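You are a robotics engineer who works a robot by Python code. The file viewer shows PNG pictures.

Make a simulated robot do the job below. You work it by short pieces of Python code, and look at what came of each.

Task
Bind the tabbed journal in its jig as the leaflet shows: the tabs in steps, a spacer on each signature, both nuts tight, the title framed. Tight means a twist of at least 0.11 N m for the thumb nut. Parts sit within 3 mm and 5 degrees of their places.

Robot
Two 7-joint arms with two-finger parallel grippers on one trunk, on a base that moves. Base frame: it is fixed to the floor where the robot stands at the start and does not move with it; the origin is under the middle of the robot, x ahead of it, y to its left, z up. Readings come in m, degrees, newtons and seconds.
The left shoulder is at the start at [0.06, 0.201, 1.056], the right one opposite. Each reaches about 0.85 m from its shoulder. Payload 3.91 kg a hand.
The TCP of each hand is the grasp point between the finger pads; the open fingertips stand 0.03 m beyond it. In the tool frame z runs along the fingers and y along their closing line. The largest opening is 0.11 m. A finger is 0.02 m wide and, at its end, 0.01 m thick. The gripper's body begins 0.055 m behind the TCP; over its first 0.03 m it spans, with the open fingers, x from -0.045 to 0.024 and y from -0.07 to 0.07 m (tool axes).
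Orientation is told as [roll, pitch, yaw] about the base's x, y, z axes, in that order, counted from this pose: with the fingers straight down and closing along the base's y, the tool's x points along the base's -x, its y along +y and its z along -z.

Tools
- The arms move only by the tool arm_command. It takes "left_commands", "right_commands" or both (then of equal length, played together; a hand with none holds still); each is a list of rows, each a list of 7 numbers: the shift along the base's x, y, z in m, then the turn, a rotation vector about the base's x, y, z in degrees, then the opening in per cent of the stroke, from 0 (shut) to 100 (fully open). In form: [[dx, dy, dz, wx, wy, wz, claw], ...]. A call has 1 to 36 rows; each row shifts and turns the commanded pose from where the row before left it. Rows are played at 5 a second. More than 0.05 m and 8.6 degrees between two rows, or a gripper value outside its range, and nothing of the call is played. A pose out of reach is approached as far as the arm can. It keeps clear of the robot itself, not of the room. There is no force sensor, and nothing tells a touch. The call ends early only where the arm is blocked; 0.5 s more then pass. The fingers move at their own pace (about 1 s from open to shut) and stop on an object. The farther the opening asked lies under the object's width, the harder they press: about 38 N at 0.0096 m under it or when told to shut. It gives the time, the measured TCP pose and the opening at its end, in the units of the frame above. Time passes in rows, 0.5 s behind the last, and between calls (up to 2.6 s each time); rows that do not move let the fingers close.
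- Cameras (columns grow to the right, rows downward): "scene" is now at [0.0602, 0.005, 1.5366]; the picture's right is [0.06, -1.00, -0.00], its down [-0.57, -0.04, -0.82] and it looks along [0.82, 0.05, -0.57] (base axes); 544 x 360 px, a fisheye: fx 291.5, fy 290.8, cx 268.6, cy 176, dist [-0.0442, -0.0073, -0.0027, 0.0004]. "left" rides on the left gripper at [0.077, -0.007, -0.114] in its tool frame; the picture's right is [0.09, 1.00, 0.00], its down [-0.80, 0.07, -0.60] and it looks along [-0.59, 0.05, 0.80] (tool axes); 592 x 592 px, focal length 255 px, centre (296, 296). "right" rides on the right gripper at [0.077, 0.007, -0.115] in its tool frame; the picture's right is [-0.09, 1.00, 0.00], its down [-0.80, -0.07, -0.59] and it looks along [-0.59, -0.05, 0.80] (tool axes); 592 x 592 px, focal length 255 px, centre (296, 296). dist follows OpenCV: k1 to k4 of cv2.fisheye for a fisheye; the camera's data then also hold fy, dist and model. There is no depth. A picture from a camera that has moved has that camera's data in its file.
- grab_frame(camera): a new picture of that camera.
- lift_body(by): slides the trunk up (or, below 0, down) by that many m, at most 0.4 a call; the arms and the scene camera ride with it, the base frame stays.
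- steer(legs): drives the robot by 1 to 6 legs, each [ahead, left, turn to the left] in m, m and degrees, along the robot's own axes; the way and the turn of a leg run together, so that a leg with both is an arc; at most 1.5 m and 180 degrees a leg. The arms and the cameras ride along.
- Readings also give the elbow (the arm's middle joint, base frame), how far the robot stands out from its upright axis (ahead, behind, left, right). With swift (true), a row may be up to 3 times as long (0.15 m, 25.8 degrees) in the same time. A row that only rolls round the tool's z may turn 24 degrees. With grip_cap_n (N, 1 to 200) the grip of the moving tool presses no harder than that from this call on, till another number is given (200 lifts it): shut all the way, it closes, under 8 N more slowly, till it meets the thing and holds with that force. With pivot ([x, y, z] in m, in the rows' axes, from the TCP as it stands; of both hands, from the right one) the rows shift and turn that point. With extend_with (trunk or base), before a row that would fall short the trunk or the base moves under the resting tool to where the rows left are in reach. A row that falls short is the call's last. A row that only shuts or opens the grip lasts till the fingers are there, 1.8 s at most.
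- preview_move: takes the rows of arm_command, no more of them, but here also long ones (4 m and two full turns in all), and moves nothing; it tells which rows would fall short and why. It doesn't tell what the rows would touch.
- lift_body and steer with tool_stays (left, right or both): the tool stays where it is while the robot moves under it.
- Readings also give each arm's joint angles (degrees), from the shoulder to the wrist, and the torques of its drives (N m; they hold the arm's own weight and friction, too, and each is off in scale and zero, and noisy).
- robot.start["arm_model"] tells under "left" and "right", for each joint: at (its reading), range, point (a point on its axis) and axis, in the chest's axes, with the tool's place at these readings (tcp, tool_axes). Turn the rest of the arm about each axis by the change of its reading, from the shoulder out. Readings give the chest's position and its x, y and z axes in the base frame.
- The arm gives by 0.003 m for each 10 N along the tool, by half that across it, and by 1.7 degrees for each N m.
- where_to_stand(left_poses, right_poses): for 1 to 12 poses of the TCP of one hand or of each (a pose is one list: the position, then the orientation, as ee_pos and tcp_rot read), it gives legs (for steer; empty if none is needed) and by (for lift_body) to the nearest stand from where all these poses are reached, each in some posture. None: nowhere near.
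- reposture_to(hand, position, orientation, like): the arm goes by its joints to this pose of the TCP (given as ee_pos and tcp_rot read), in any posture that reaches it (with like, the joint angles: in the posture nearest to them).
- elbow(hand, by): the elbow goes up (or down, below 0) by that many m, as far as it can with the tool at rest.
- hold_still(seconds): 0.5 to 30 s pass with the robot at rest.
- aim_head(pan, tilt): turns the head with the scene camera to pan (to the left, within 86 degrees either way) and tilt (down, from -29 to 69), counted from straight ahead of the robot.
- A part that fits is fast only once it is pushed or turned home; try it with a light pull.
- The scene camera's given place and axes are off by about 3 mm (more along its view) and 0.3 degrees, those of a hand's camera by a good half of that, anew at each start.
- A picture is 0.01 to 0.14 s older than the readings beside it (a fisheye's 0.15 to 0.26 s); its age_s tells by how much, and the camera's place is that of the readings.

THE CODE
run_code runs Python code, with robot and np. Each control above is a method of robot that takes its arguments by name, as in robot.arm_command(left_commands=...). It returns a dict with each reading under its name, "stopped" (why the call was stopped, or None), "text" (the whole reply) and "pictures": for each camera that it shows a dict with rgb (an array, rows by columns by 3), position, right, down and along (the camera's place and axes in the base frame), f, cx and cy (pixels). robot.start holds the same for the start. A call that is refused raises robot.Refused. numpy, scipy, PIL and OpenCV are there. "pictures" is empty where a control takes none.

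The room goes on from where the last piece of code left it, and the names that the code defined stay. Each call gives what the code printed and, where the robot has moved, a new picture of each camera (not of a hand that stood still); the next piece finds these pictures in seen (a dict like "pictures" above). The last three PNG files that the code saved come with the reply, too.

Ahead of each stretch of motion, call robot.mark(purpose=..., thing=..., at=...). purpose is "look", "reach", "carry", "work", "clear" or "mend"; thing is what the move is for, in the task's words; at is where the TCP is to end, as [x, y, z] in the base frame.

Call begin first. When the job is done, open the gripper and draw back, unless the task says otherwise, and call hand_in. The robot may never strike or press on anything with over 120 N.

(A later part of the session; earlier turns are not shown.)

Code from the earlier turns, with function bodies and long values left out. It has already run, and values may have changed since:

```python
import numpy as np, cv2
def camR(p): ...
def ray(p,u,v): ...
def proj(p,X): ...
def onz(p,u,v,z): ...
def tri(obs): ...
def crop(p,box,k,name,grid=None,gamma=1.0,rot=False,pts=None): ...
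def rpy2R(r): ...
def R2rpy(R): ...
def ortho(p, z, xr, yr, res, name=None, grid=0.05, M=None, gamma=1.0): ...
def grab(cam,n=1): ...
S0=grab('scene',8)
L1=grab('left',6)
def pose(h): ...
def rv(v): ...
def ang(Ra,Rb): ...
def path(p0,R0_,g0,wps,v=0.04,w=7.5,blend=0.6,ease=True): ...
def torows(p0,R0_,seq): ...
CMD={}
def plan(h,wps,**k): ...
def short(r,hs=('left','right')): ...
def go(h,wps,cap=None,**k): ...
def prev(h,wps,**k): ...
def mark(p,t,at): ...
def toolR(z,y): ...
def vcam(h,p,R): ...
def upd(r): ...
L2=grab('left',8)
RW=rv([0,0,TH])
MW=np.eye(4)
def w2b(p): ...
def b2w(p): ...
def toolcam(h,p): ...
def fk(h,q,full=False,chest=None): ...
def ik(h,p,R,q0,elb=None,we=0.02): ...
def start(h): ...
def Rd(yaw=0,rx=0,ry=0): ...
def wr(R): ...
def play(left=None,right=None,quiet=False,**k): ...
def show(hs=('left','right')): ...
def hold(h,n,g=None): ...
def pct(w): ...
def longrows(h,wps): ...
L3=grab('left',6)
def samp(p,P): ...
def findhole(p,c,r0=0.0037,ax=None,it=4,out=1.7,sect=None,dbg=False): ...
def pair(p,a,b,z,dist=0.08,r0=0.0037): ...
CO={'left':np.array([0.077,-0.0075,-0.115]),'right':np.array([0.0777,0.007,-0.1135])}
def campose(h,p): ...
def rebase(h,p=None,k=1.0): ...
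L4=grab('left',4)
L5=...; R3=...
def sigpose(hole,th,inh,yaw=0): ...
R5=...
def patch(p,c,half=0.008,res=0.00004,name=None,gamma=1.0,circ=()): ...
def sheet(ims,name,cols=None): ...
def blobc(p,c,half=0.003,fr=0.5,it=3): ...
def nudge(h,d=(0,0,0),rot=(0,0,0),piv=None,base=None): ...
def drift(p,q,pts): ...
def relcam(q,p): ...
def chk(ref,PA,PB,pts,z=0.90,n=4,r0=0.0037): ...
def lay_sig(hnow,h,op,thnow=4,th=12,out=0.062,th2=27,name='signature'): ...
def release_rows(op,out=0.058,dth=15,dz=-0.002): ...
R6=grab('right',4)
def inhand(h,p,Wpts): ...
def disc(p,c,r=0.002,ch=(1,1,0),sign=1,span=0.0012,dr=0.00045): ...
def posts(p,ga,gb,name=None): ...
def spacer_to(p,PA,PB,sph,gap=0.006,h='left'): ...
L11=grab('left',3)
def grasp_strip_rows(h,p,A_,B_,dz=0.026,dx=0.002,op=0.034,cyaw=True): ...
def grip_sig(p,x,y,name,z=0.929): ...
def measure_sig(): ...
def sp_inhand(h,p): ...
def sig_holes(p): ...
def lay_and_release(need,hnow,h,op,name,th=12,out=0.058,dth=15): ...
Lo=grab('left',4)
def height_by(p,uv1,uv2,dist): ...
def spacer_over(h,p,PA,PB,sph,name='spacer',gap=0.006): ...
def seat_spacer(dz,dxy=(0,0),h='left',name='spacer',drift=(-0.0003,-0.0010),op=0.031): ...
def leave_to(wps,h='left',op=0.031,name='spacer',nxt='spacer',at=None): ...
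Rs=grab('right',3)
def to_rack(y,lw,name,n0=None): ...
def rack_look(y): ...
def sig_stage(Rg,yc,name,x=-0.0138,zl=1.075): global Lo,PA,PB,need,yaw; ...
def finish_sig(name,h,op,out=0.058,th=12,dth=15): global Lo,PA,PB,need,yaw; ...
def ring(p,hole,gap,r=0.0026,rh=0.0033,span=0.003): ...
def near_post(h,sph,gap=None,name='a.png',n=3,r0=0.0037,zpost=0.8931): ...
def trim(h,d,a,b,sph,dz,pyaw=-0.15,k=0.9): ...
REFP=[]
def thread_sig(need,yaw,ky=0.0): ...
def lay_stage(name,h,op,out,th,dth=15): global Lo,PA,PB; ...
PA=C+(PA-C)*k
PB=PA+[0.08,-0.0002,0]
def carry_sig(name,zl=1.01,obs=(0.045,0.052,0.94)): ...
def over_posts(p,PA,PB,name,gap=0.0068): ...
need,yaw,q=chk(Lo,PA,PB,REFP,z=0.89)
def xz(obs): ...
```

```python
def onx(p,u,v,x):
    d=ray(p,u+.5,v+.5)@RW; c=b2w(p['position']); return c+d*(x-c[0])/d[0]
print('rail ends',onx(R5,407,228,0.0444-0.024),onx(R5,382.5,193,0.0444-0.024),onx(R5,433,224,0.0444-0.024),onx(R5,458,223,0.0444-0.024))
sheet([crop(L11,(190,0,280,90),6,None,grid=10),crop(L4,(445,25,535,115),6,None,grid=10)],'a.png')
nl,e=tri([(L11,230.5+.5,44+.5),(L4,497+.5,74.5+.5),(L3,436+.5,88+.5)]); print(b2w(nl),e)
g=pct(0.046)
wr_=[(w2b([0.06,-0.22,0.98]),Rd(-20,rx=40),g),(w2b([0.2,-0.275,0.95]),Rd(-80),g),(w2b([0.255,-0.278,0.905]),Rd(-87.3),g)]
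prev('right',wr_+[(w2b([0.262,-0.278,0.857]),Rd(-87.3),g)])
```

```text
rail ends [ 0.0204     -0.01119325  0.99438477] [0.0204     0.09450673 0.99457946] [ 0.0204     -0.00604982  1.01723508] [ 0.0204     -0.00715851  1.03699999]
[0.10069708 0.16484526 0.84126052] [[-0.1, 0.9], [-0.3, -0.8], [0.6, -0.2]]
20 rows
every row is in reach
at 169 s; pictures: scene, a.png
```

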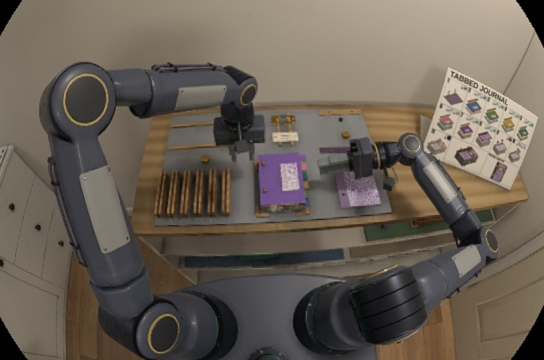

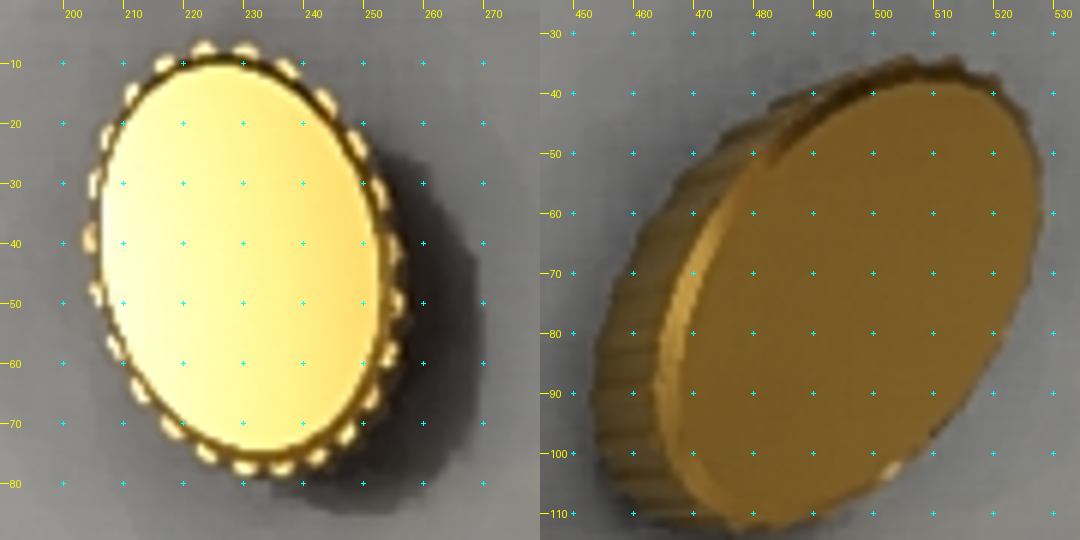

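```python
gl=pct(0.04)
rr=plan('right',wr_)
lr=plan('left',[(w2b([0.095,0.15,0.93]),Rd(),gl),(w2b([0.1007,0.1648,0.905]),Rd(),gl,0.015)],v=0.025)
mark('reach','spacer',w2b([0.262,-0.278,0.857]))
r=play(left=lr,right=rr)
Rq=grab('right',4); print(b2w(campose('right',Rq)[0]),wr(campose('right',Rq)[1]))
ortho(Rq,0.8265,(0.19,0.34),(-0.36,-0.16),0.0002,'b.png',grid=0.01,M=MW)
CA,CB=pair(Rq,(0.269,-0.2236),(0.2729,-0.3035),0.827)
```

```text
left W [0.0999 0.1642 0.9072] [0.3 0.  0.1] open 0.0402 | read-cmd mm [-0.8 -0.6  2.2] deg [0.3 0.  0.1]
   q [-4.4, 45.0, 7.9, 87.2, -31.5, 55.9, 29.0] elbow [-0.131  0.286  1.29 ] tq [-6.33, -14.36, 4.53, -3.62, -0.02, 0.25, -0.01]
right W [ 0.255  -0.2764  0.9041] [ -0.6   0.3 -87.5] open 0.0461 | read-cmd mm [ 0.   1.6 -0.9] deg [ 0.27  0.61 -0.2 ]
   q [17.6, 70.2, 41.8, 32.2, -58.9, 86.7, 93.4] elbow [-0.056 -0.309  1.129] tq [-5.79, -22.45, 3.04, -3.31, -0.04, -0.04, 0.02]
clock 172.7 chest [0.2961, -0.2654, 1.0563] [0.2923, -0.2643, 12.1]
[ 0.25494676 -0.27678121  0.90441524] [ -0.52   0.19 -87.4 ]
holes [ 0.2698 -0.2245  0.8281] [ 0.2729 -0.3045  0.8281] mid [ 0.2714 -0.2645  0.8281] yaw -87.82 dia 7.36 7.51 res 0.05 0.07
at 173 s; pictures: scene, right, left, b.png
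```

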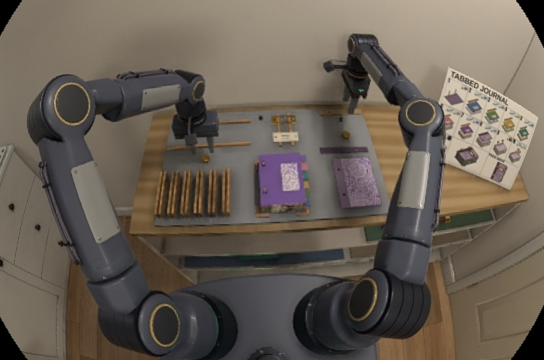

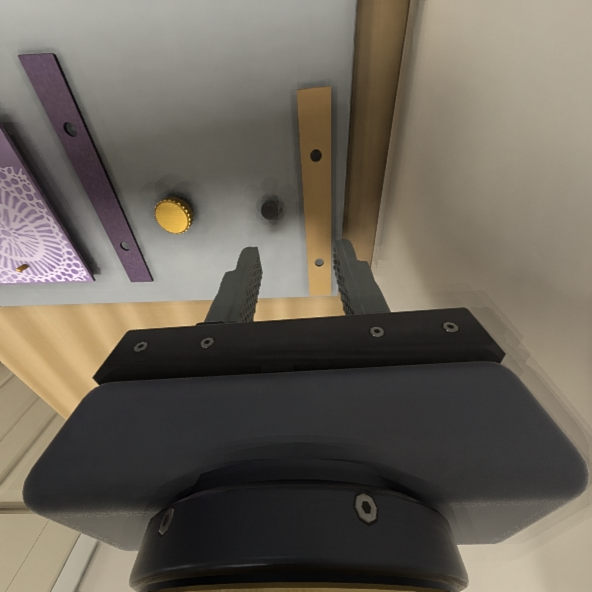

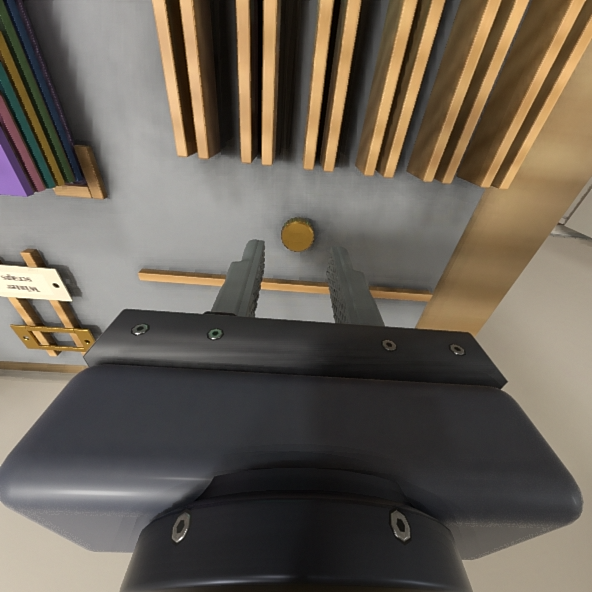

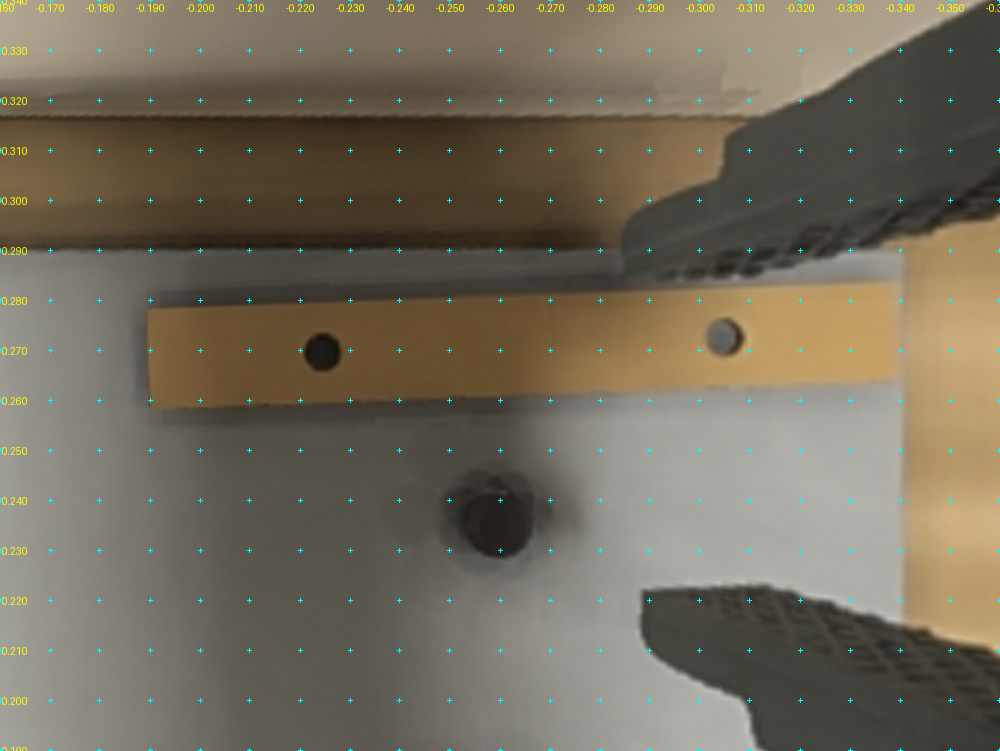

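```python
CO['right']=np.array([0.0777,0.007,-0.115])
tw=b2w(campose('right',Rq)[0]); print(tw)
t=nudge('right',np.array([0.2625,-0.2795,0.8281+0.028])-tw,[0.4,-0.2,-0.3]); g=pct(0.048)
t0=(t[0]+[0,0,0.02],t[1])
mark('reach','spacer',t[0])
r=play(right=plan('right',[(*t0,g),(*t,g,0.01)],v=0.018))
p=grab('right',3); print(b2w(campose('right',p)[0]),wr(campose('right',p)[1]))
A_,B_=pair(p,(0.2698,-0.2245),(0.2729,-0.3045),0.828); print(np.round(inhand('right',p,[A_,B_]),4))
```

```text
[ 0.25493287 -0.27677693  0.90291531]
right W [ 0.2654 -0.2776  0.8591] [  0.1   0.2 -87.9] open 0.0471 | read-cmd mm [2.8 3.1 0.9] deg [-0.2   0.11 -0.3 ]
   q [17.9, 75.2, 42.5, 28.9, -61.1, 83.5, 92.6] elbow [-0.045 -0.303  1.099] tq [-5.86, -21.72, 1.43, -2.9, 0.09, 0.1, -0.01]
clock 174.7 chest [0.295, -0.2648, 1.0536] [0.2923, -0.2643, 12.1]
[ 0.26392387 -0.27915078  0.85679755] [  0.25   0.2  -87.93]
holes [ 0.2696 -0.2257  0.8263] [ 0.2726 -0.3057  0.8263] mid [ 0.2711 -0.2657  0.8263] yaw -87.82 dia 7.55 7.73 res 0.04 0.10
[[ 0.0531  0.0074  0.0308]
 [-0.0269  0.0076  0.0305]]
at 175 s; pictures: scene, right
```

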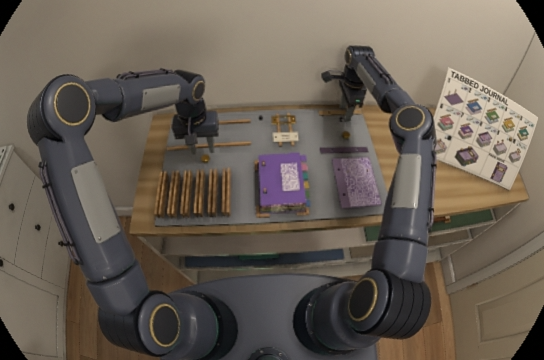

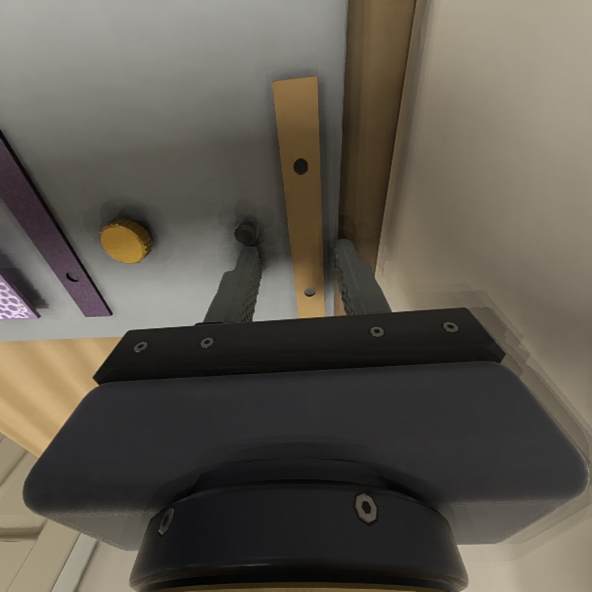

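```python
t=nudge('right',[-0.001,0,-0.0022])
r=play(right=torows(*CMD['right'],[(*t,pct(0.048)),(*t,0)]))
p=grab('right',3); tp,tR=campose('right',p); print(b2w(tp),wr(tR))
a,b=[b2w(tp+tR@np.array([x,0,0.0285])) for x in (0.053,-0.027)]
A_,B_=pair(p,a[:2],b[:2],a[2]); SPR=inhand('right',p,[A_,B_]); print(np.round(SPR,4))
```

```text
right W [ 0.2627 -0.2779  0.8591] [  0.    0.2 -88. ] open 0.0189 | read-cmd mm [1.1 2.8 3.1] deg [-0.2   0.21 -0.4 ]
   q [18.3, 74.8, 42.5, 30.0, -61.1, 83.4, 93.1] elbow [-0.051 -0.306  1.1  ] tq [-5.63, -19.81, 2.28, -3.25, -0.01, -0.28, -0.04]
clock 175.3 chest [0.2946, -0.2647, 1.0538] [0.2923, -0.2643, 12.1]
[ 0.26007776 -0.27844677  0.85692703] [-8.000e-02  6.000e-02 -8.803e+01]
holes [ 0.2591 -0.2242  0.8272] [ 0.2615 -0.3042  0.8272] mid [ 0.2603 -0.2642  0.8272] yaw -88.35 dia 7.35 7.63 res 0.05 0.08
[[ 0.0542  0.001   0.0298]
 [-0.0258  0.0005  0.0297]]
at 175 s; pictures: scene, right
```

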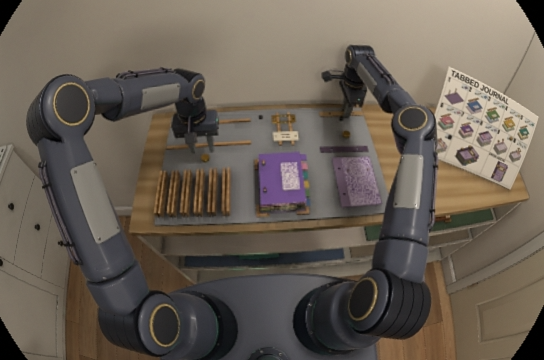

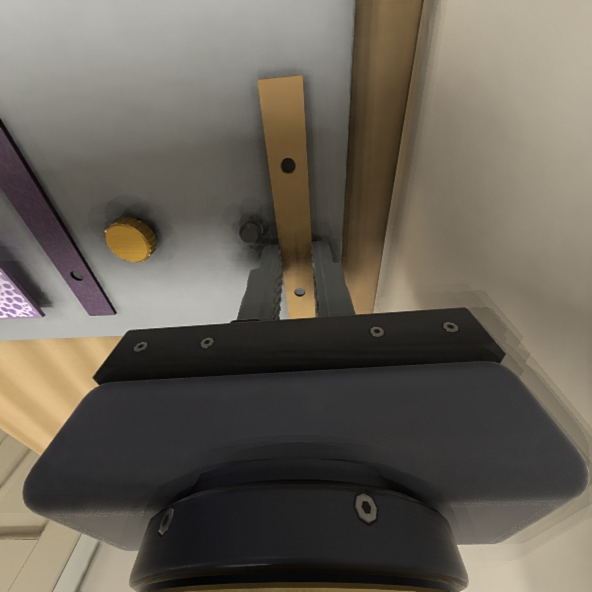

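```python
c=b2w(CMD['right'][0]); pre=w2b([0.015,-0.042,0.937])
mark('carry','spacer',w2b([0.015,0,0.91]))
r=go('right',[(w2b([c[0]-0.002,c[1],0.885]),None,0,0.02),(w2b([0.22,-0.25,0.94]),Rd(-78),0),(w2b([0.03,-0.07,0.955]),Rd(-3),0),(pre,Rd(0.4),0,0.02)])
Ro=grab('right',4)
PA,PB=posts(Ro,w2b([-0.039,0.0,0.891]),w2b([0.041,0.0,0.891]),'a.png')
tp,tR=campose('right',Ro); a,b=[b2w(tp+tR@x) for x in SPR]
A_,B_=pair(Ro,a[:2],b[:2],a[2]); print(np.round(inhand('right',Ro,[A_,B_]),4))
```

```text
right W [ 0.0148 -0.0413  0.9391] [-0.1  0.2  0.2] open 0.0189 | read-cmd mm [-0.2  0.7  2.1] deg [-0.1  0.2 -0.2]
   q [16.9, 53.6, 59.3, 101.6, -63.1, 76.9, 68.4] elbow [-0.098 -0.323  1.219] tq [-4.27, -14.84, 5.84, -2.62, 0.11, -0.02, -0.04]
clock 179.9 chest [0.2941, -0.2647, 1.0556] [0.2923, -0.2643, 12.1]
posts [-0.0388  0.0012  0.8907] [0.0412 0.0015 0.8907] mid [0.0012 0.0013 0.8907] yaw 0.20 score 6.4 5.4
holes [-0.0393 -0.0397  0.9073] [ 0.0407 -0.0399  0.9073] mid [ 7.000e-04 -3.980e-02  9.073e-01] yaw -0.15 dia 7.32 7.51 res 0.08 0.05
[[ 0.0542  0.0007  0.0303]
 [-0.0258  0.0004  0.0299]]
at 180 s; pictures: scene, right, a.png
```

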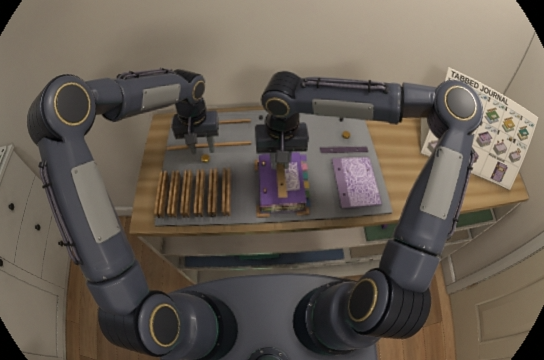

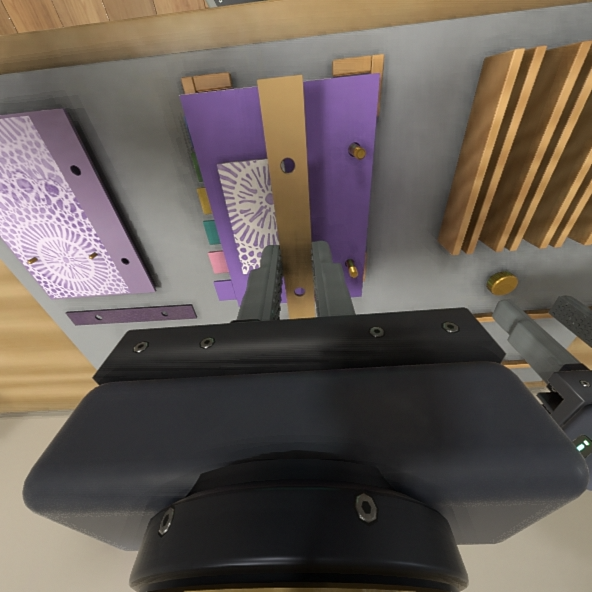

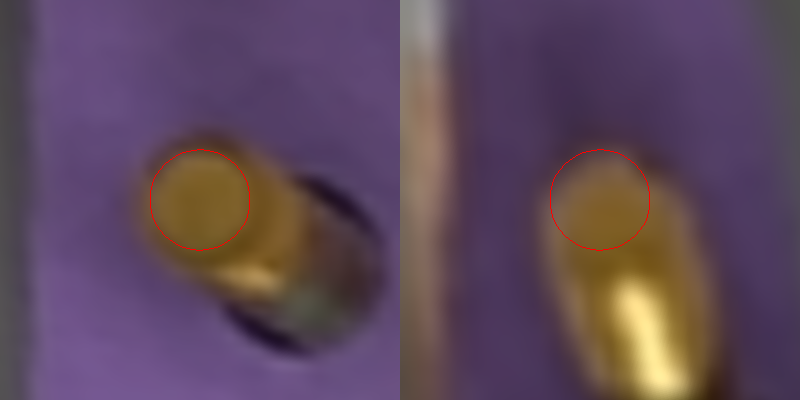

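```python
PA[2]=0.8902; PB=PA+[0.08,-0.0002,0]
spacer_over('right',Ro,PA,PB,SPR,gap=0.006)
d,a,b,p=near_post('right',SPR,zpost=0.8902)
```

```text
right W [0.0168 0.0019 0.9262] [-0.1  0.2  0.2] open 0.0189 | read-cmd mm [1.3 3.2 0.6] deg [-0.1   0.2  -0.26]
   q [10.1, 58.4, 57.1, 98.1, -64.9, 76.8, 72.6] elbow [-0.077 -0.287  1.205] tq [-4.13, -15.34, 5.53, -2.27, -0.02, -0.04, -0.05]
clock 181.2 chest [0.2942, -0.2645, 1.0555] [0.2923, -0.2643, 12.1]
holes [-0.0372  0.0024  0.8938] [0.0428 0.0023 0.8938] mid [0.0028 0.0024 0.8938] yaw -0.08 dia 7.31 7.38 res 0.06 0.06
post-hole mm [-0.   -0.6  -3.58] score 25.4 tcp [0.0172 0.002  0.9237] [-0.11  0.21  0.21] in hand [[0.0543, 0.0007, 0.0302], [-0.0257, 0.0003, 0.0299]]
at 181 s; pictures: scene, right, a.png
```

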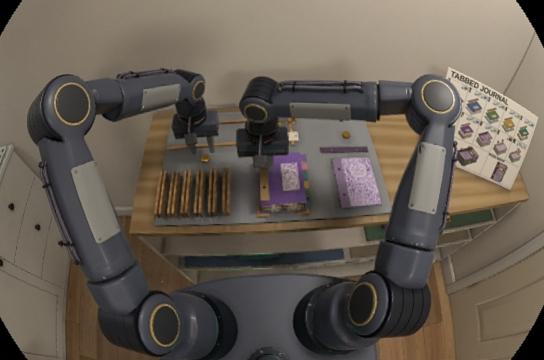

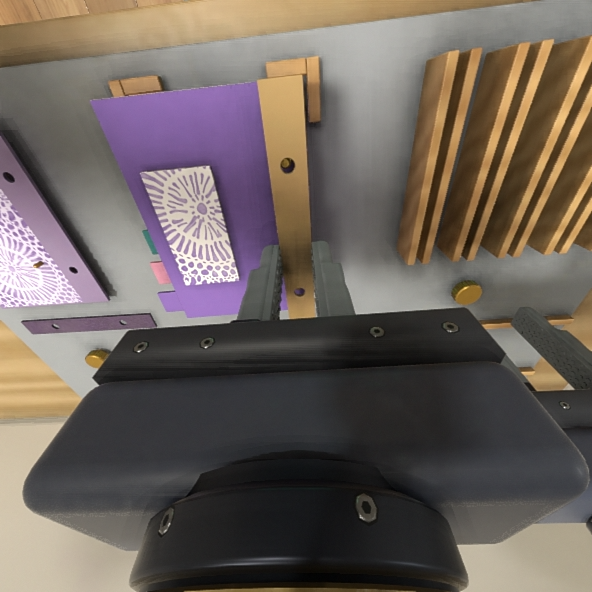

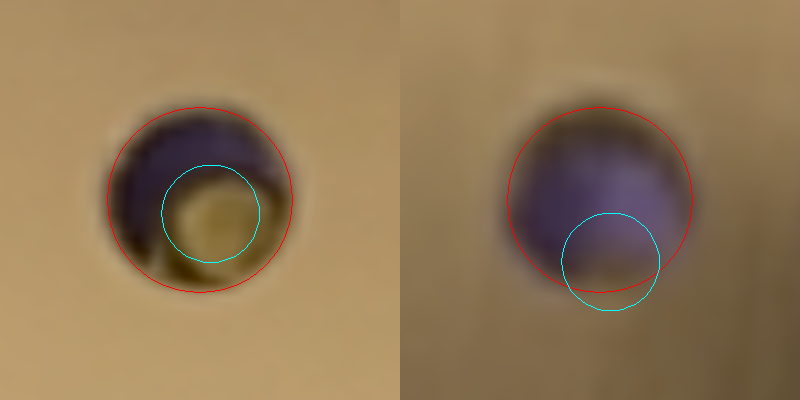

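```python
t1=nudge('right',[-0.0003,-0.0008,-0.0007]); t2=nudge('right',[0,0,-0.003],base=t1); t3=nudge('right',[0,0,-0.005],base=t2); t4=nudge('right',[0,0,-0.0088],base=t3)
mark('carry','spacer',t4[0])
r=play(right=torows(*CMD['right'],[(*t1,0),(*t2,0),(*t3,0),(*t4,0)]))
p=grab('right',3); crop(p,(240,120,350,330),4,'a.png',grid=10)
tp,tR=campose('right',p); a,b=[b2w(tp+tR@x) for x in SPR]; A_,B_=pair(p,a[:2],b[:2],a[2]); print(np.round(inhand('right',p,[A_,B_]),4))
ortho(Ro,0.8335,(-0.10,0.14),(-0.35,-0.16),0.0003,'b.png',grid=0.02,M=MW)
crop(Ro,(0,230,130,310),8,'c.png',grid=10)
```

```text
right W [ 1.680e-02 -6.000e-04  9.154e-01] [0.1 0.1 0.2] open 0.0189 | read-cmd mm [1.6 1.4 7.3] deg [ 0.1   0.1  -0.27]
   q [10.7, 59.0, 56.1, 98.8, -65.7, 75.3, 72.6] elbow [-0.074 -0.29   1.201] tq [-2.78, -8.7, 1.11, -0.77, 0.01, -0.18, -0.05]
clock 182.3 chest [0.292, -0.2638, 1.0554] [0.2923, -0.2643, 12.1]
holes [-3.840e-02  3.000e-04  8.838e-01] [ 4.160e-02 -4.000e-04  8.838e-01] mid [ 0.0016 -0.      0.8838] yaw -0.50 dia 8.05 7.11 res 0.08 0.20
[[ 0.0539  0.0011  0.0307]
 [-0.0261  0.0001  0.0303]]
at 182 s; pictures: scene, right, a.png, b.png, c.png
```

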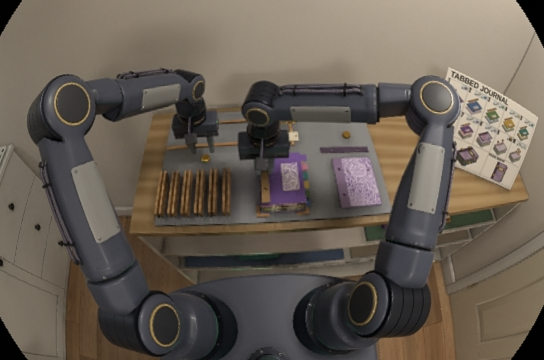

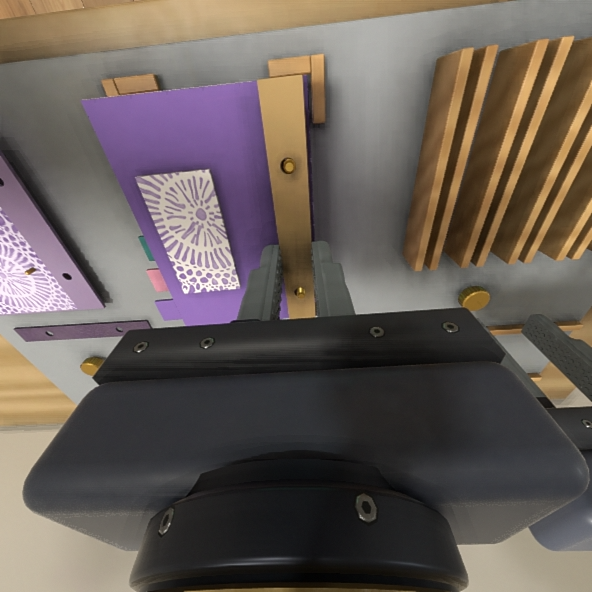

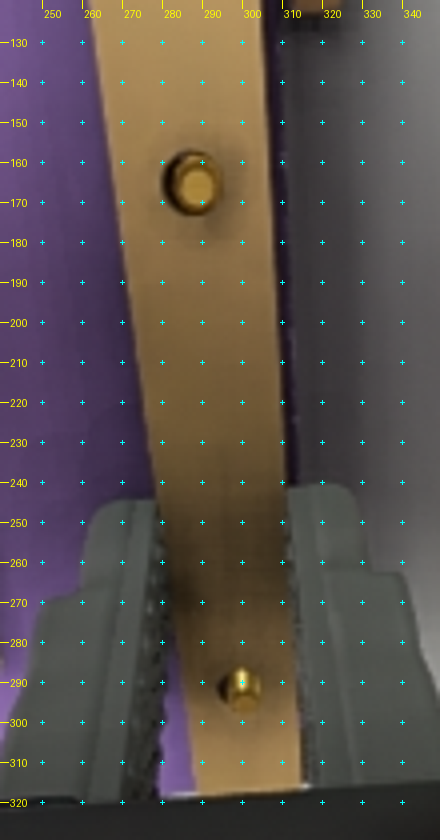

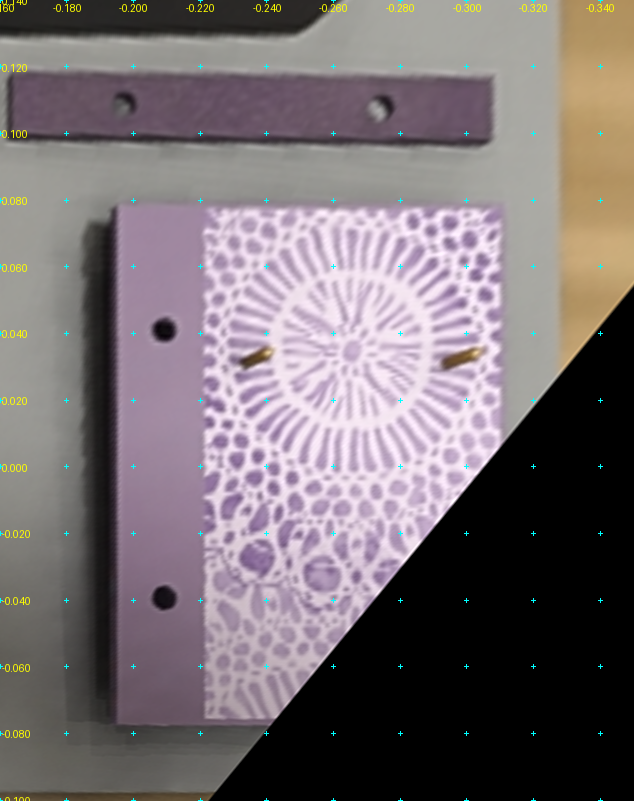

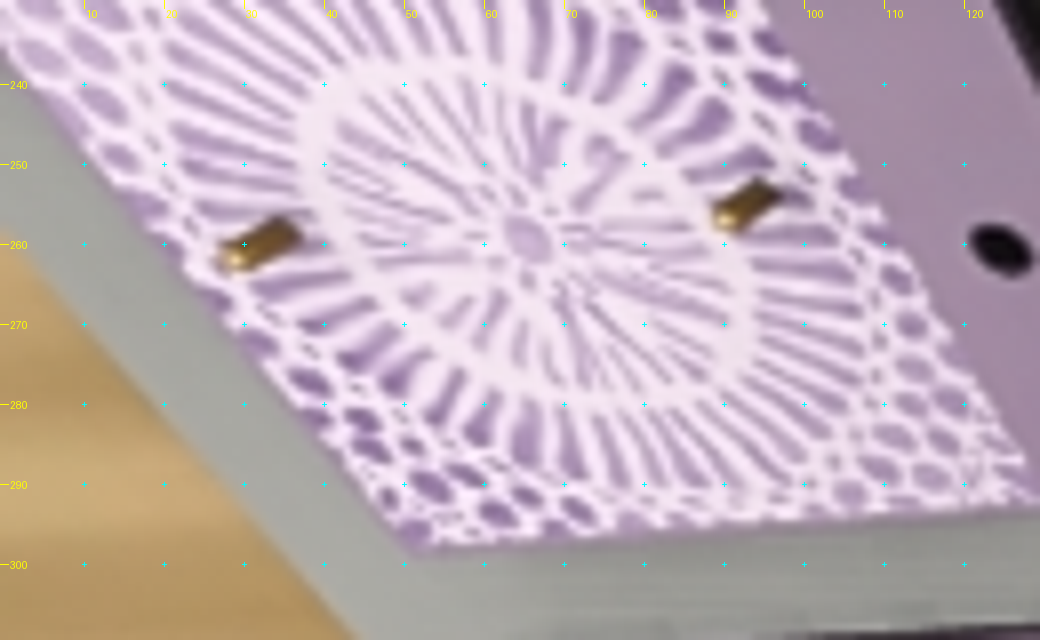

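```python
t1=nudge('right',[0,0.0002,0.005]); t2=nudge('right',[0,0.0009,0.0025],base=t1)
mark('mend','spacer',t2[0])
r=play(right=torows(*CMD['right'],[(*t1,0),(*t2,0)]))
p=grab('right',3); tp,tR=campose('right',p); a,b=[b2w(tp+tR@x) for x in SPR]; print(a,b)
sheet([patch(p,w2b(x),circ=[(w2b(x),0.0037,'red')],gamma=0.8) for x in (a,b)],'a.png',2)
crop(R6,(285,135,360,250),9,'b.png',grid=10)
```

```text
right W [ 1.690e-02 -5.000e-04  9.156e-01] [-0.1  0.2  0.1] open 0.0189 | read-cmd mm [1.7 0.4 0. ] deg [-0.1   0.2  -0.36]
   q [10.4, 58.8, 55.9, 98.8, -65.5, 75.5, 72.7] elbow [-0.077 -0.288  1.2  ] tq [-4.82, -15.77, 5.56, -2.56, 0.17, -0.04, -0.01]
clock 182.9 chest [0.2946, -0.264, 1.0543] [0.2923, -0.2643, 12.1]
[-3.79023650e-02 -3.57981466e-04  8.84597905e-01] [ 4.20975625e-02 -4.57266641e-04  8.84639610e-01]
at 183 s; pictures: scene, a.png, b.png
```

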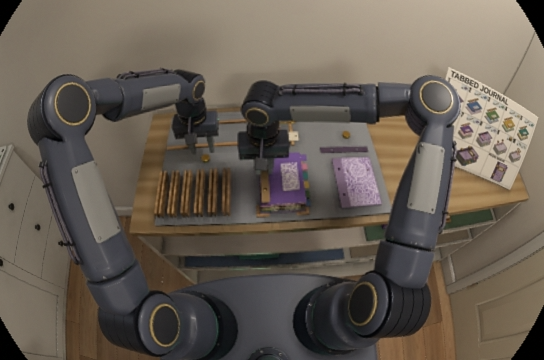

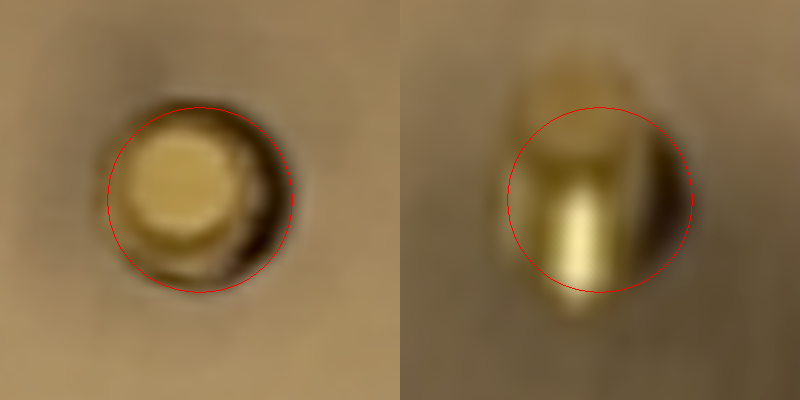

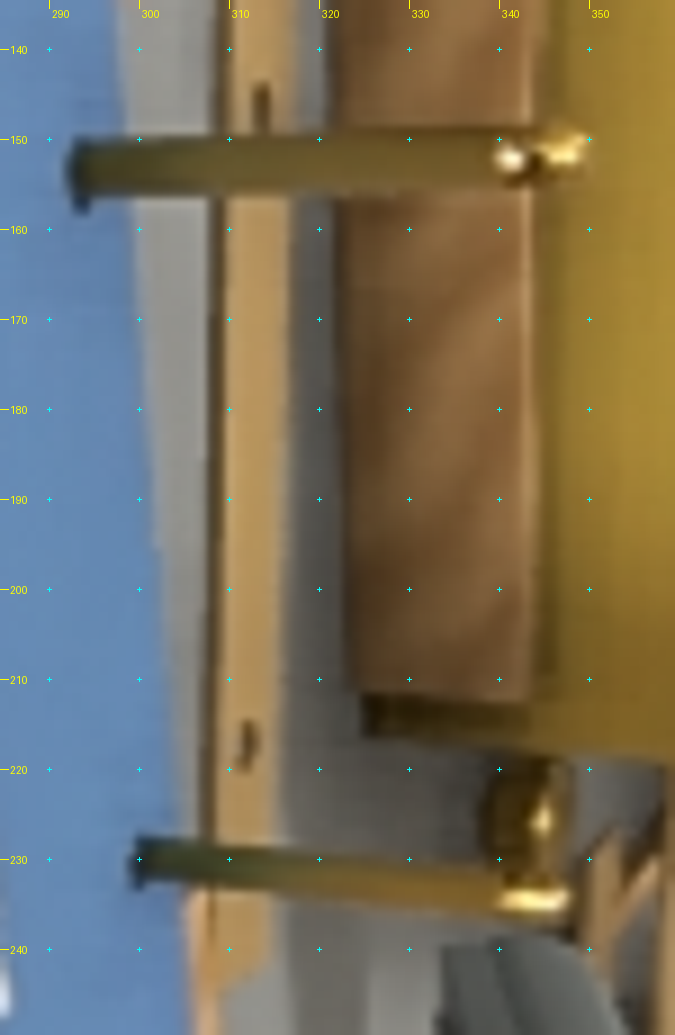

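```python
t1=nudge('right',[0,0.0010,0.0006])
r=play(right=torows(*CMD['right'],[(*t1,0)]))
p=grab('right',3); tp,tR=campose('right',p); a,b=[b2w(tp+tR@x) for x in SPR]; print(a,b)
sheet([patch(p,w2b(x),circ=[(w2b(x),0.0037,'red')],gamma=0.8) for x in (a,b)],'a.png',2)
```

```text
right W [0.0168 0.0014 0.9175] [-0.1  0.3  0.1] open 0.0189 | read-cmd mm [1.6 1.4 1.3] deg [-0.1   0.3  -0.36]
   q [10.5, 59.4, 56.8, 98.6, -66.1, 76.3, 73.1] elbow [-0.073 -0.288  1.198] tq [-5.03, -15.16, 5.62, -2.7, 0.01, -0.08, 0.04]
clock 183.5 chest [0.2947, -0.2639, 1.0544] [0.2923, -0.2643, 12.1]
[-0.03937432  0.00137879  0.88535241] [0.04062559 0.00132929 0.88524491]
at 184 s; pictures: scene, a.png
```

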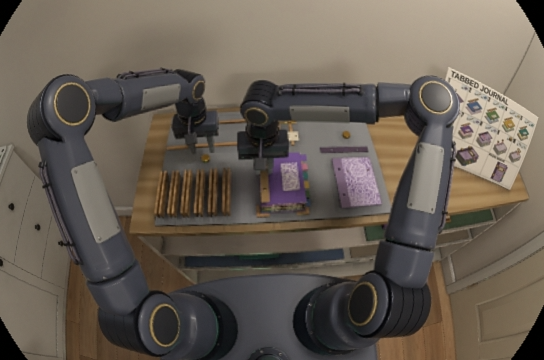

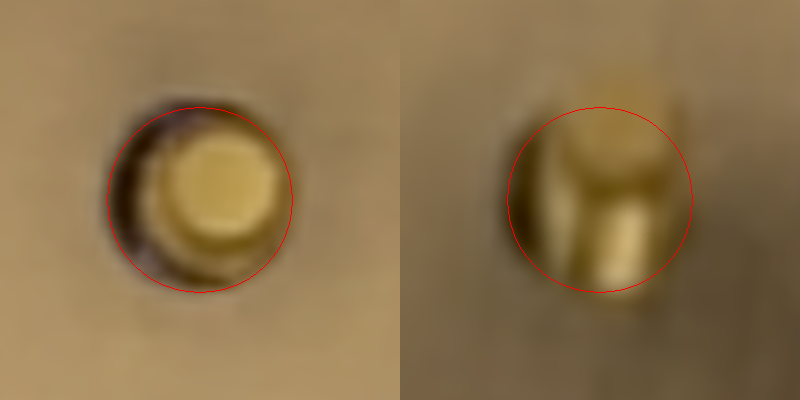

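```python
t1=nudge('right',[0,-0.0001,-0.003]); t2=nudge('right',[0,0,-0.0058],base=t1)
mark('carry','spacer',t2[0])
r=play(right=torows(*CMD['right'],[(*t1,0),(*t2,0)]))
p=grab('right',3); tp,tR=campose('right',p); a,b=[b2w(tp+tR@x) for x in SPR]; print(a,b)
sheet([patch(p,w2b(x),half=0.012,res=0.00006,circ=[(w2b(x),0.0037,'red')],gamma=0.8) for x in (a,b)],'a.png',2)
```

```text
right W [0.0162 0.0021 0.9159] [-0.4  0.2  0.1] open 0.0189 | read-cmd mm [1.  2.2 8.5] deg [-0.4   0.2  -0.36]
   q [10.2, 59.7, 56.4, 98.3, -66.2, 76.3, 73.1] elbow [-0.074 -0.286  1.197] tq [-3.91, -8.01, 1.91, -0.79, 0.26, -0.87, 0.0]
clock 184.2 chest [0.2933, -0.2656, 1.0552] [0.2923, -0.2644, 12.1]
[-0.03858411  0.00194439  0.88392459] [0.04141575 0.0018005  0.88394804]
at 184 s; pictures: scene, a.png
```

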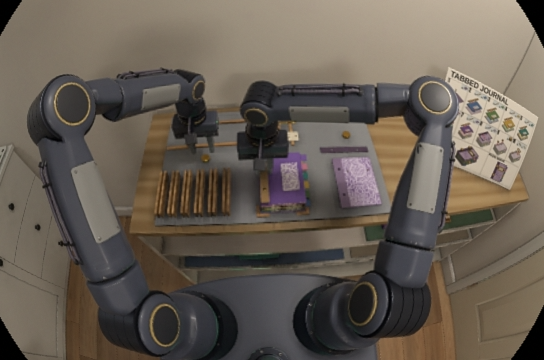

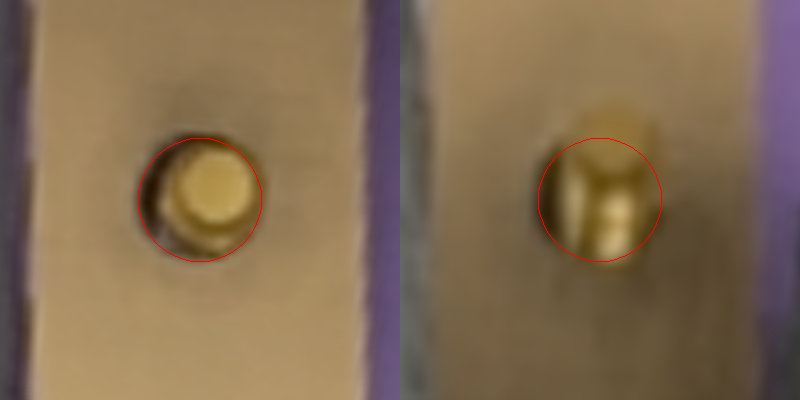

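```python
t1=nudge('right',[0,-0.0003,0.0075]); mark('mend','spacer',t1[0])
r=play(right=torows(*CMD['right'],[(*t1,0)]))
p=grab('right',4); tp,tR=campose('right',p); a,b=[b2w(tp+tR@x) for x in SPR]; print(a,b,b2w(p['position']))
ortho(p,0.875,(-0.09,0.07),(-0.125,0.035),0.00016,'b.png',grid=0.01,M=MW)
sheet([patch(p,w2b(x),circ=[(w2b(x),0.0037,'red')],gamma=0.8) for x in (a,b)],'a.png',2)
Ls=grab('left',4); crop(Ls,(0,20,130,220),6,'c.png',grid=10,gamma=0.7)
```

```text
right W [0.0166 0.0021 0.9162] [-0.2  0.2  0.1] open 0.0189 | read-cmd mm [1.4 2.4 1.3] deg [-0.2   0.2  -0.36]
   q [10.2, 59.4, 56.4, 98.4, -65.9, 76.1, 73.0] elbow [-0.073 -0.286  1.198] tq [-4.19, -14.67, 5.29, -2.95, -0.24, -0.46, -0.06]
clock 184.7 chest [0.2942, -0.2645, 1.0531] [0.2923, -0.2644, 12.1]
[-0.03748794  0.00163874  0.88490631] [0.04251181 0.00144454 0.88493925] [-0.06047077  0.0085963   1.0301    ]
at 185 s; pictures: scene, b.png, a.png, c.png
```

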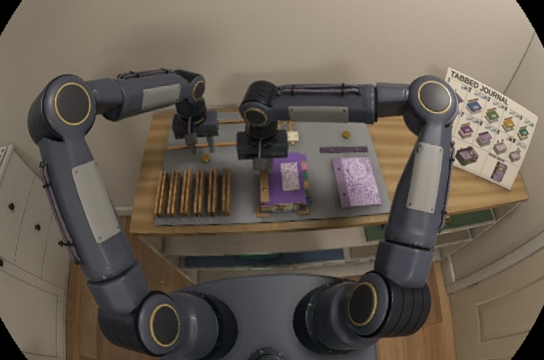

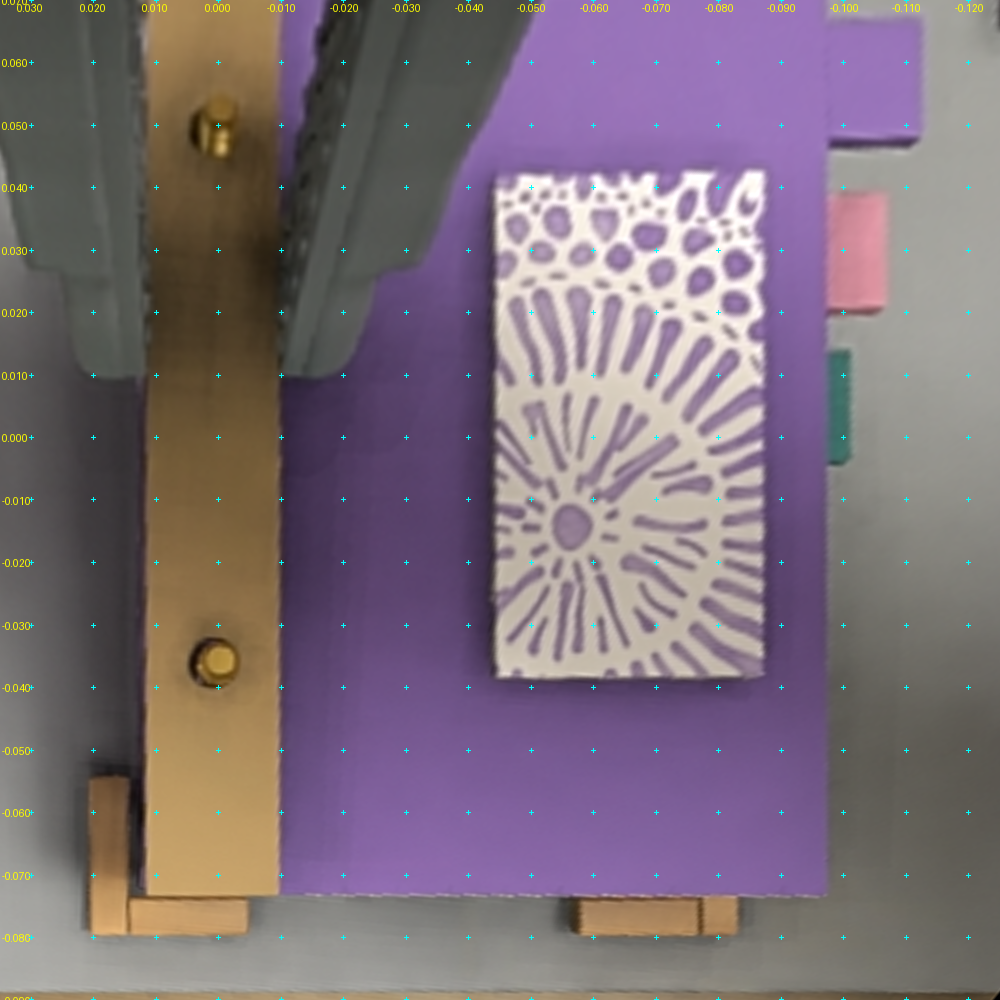

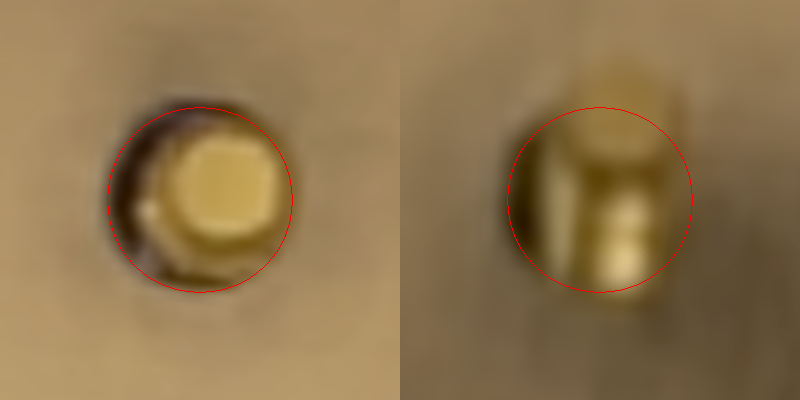

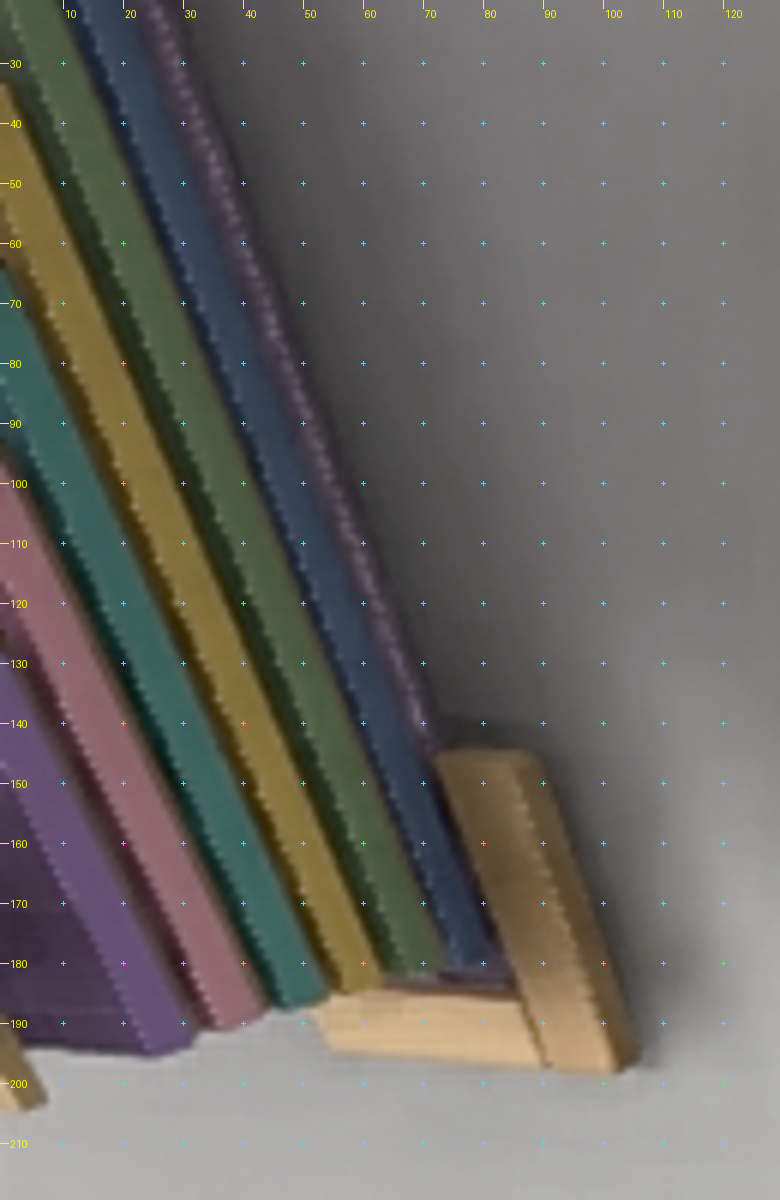

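```python
seq=[]; t=CMD['right']
for d_ in ([0,-0.0002,-0.0016],[0,-0.0004,-0.0003],[0,-0.0004,-0.0003],[0,-0.0004,-0.0003],[0,-0.0003,-0.0003]):
    t=nudge('right',d_,base=t); seq.append((*t,0))
mark('mend','spacer',t[0])
r=play(right=torows(*CMD['right'],seq))
p=grab('right',3); tp,tR=campose('right',p); a,b=[b2w(tp+tR@x) for x in SPR]; print(a,b)
sheet([patch(p,w2b(x),circ=[(w2b(x),0.0037,'red')],gamma=0.8) for x in (a,b)],'a.png',2)
```

```text
right W [0.0166 0.002  0.9161] [0.  0.2 0.1] open 0.0189 | read-cmd mm [1.4 4.  4. ] deg [-0.    0.2  -0.36]
   q [10.4, 59.3, 56.4, 98.6, -66.0, 75.8, 73.0] elbow [-0.075 -0.287  1.199] tq [-3.81, -12.91, 3.84, -1.11, 0.34, 0.19, 0.01]
clock 185.7 chest [0.2945, -0.2642, 1.0534] [0.2924, -0.2643, 12.1]
[-0.03695576  0.00162426  0.88363483] [0.04304372 0.00143172 0.88385052]
at 186 s; pictures: scene, a.png
```

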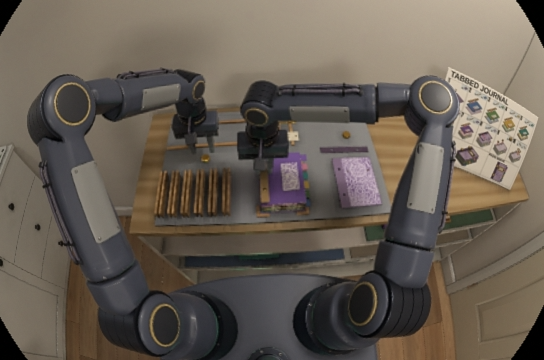

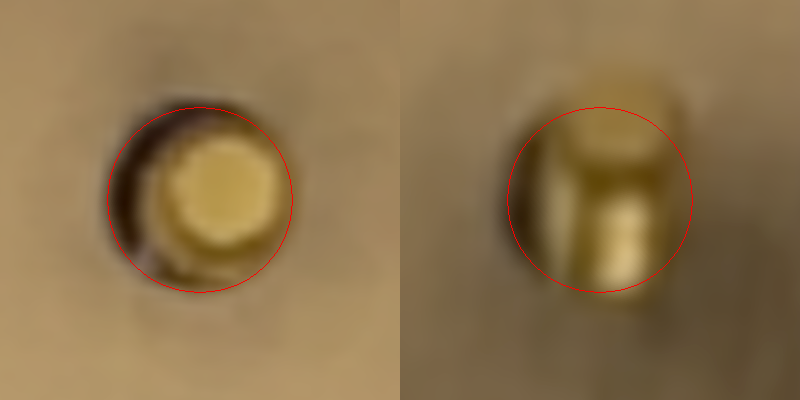

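```python
seq=[]; t=CMD['right']
for d_ in ([0,0,0.0006],[0,-0.0001,0.0005],[0,-0.0001,0.0004]):
    t=nudge('right',d_,base=t); seq.append((*t,0))
r=play(right=torows(*CMD['right'],seq))
p=grab('right',3); tp,tR=campose('right',p); a,b=[b2w(tp+tR@x) for x in SPR]; print(a,b)
sheet([patch(p,w2b(x),circ=[(w2b(x),0.0037,'red')],gamma=0.8) for x in (a,b)],'a.png',2)
```

```text
right W [ 1.480e-02 -3.000e-04  9.137e-01] [0.  0.2 0.1] open 0.0189 | read-cmd mm [-0.4  1.9  0.1] deg [-0.    0.2  -0.36]
   q [10.6, 59.3, 56.2, 98.8, -66.1, 75.6, 73.0] elbow [-0.076 -0.288  1.198] tq [-5.1, -14.79, 5.63, -2.88, -0.03, 0.12, 0.04]
clock 186.5 chest [0.2946, -0.2643, 1.0533] [0.2923, -0.2643, 12.1]
[-3.81782439e-02  7.83434483e-04  8.83164610e-01] [4.18217419e-02 7.88103142e-04 8.83117186e-01]
at 187 s; pictures: scene, a.png
```

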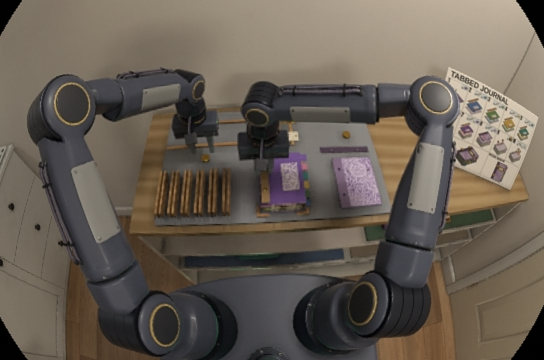

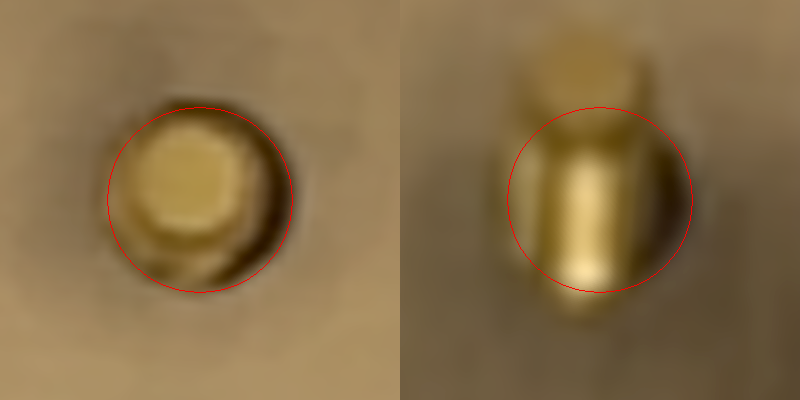

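```python
t1=nudge('right',[0,0.0003,-0.0025]); t2=nudge('right',[0,0,-0.003],base=t1)
mark('carry','spacer',t2[0])
r=play(right=torows(*CMD['right'],[(*t1,0),(*t2,0)]))
p=grab('right',3); tp,tR=campose('right',p); a,b=[b2w(tp+tR@x) for x in SPR]; print(a,b)
Ls=grab('left',4); crop(Ls,(0,120,130,220),6,'c.png',grid=10,gamma=0.7)
```

```text
right W [0.0164 0.001  0.9088] [-0.1  0.2  0.1] open 0.0189 | read-cmd mm [1.2 2.9 0.7] deg [-0.1   0.2  -0.36]
   q [10.5, 59.9, 55.6, 98.9, -66.6, 75.0, 73.2] elbow [-0.073 -0.286  1.197] tq [-4.84, -14.85, 5.52, -2.26, -0.03, -0.07, 0.02]
clock 187.4 chest [0.2946, -0.2643, 1.0534] [0.2923, -0.2644, 12.1]
[-3.83058379e-02  1.43875273e-04  8.76564819e-01] [ 4.16938269e-02 -8.34400505e-05  8.76520578e-01]
at 187 s; pictures: scene, right, c.png
```

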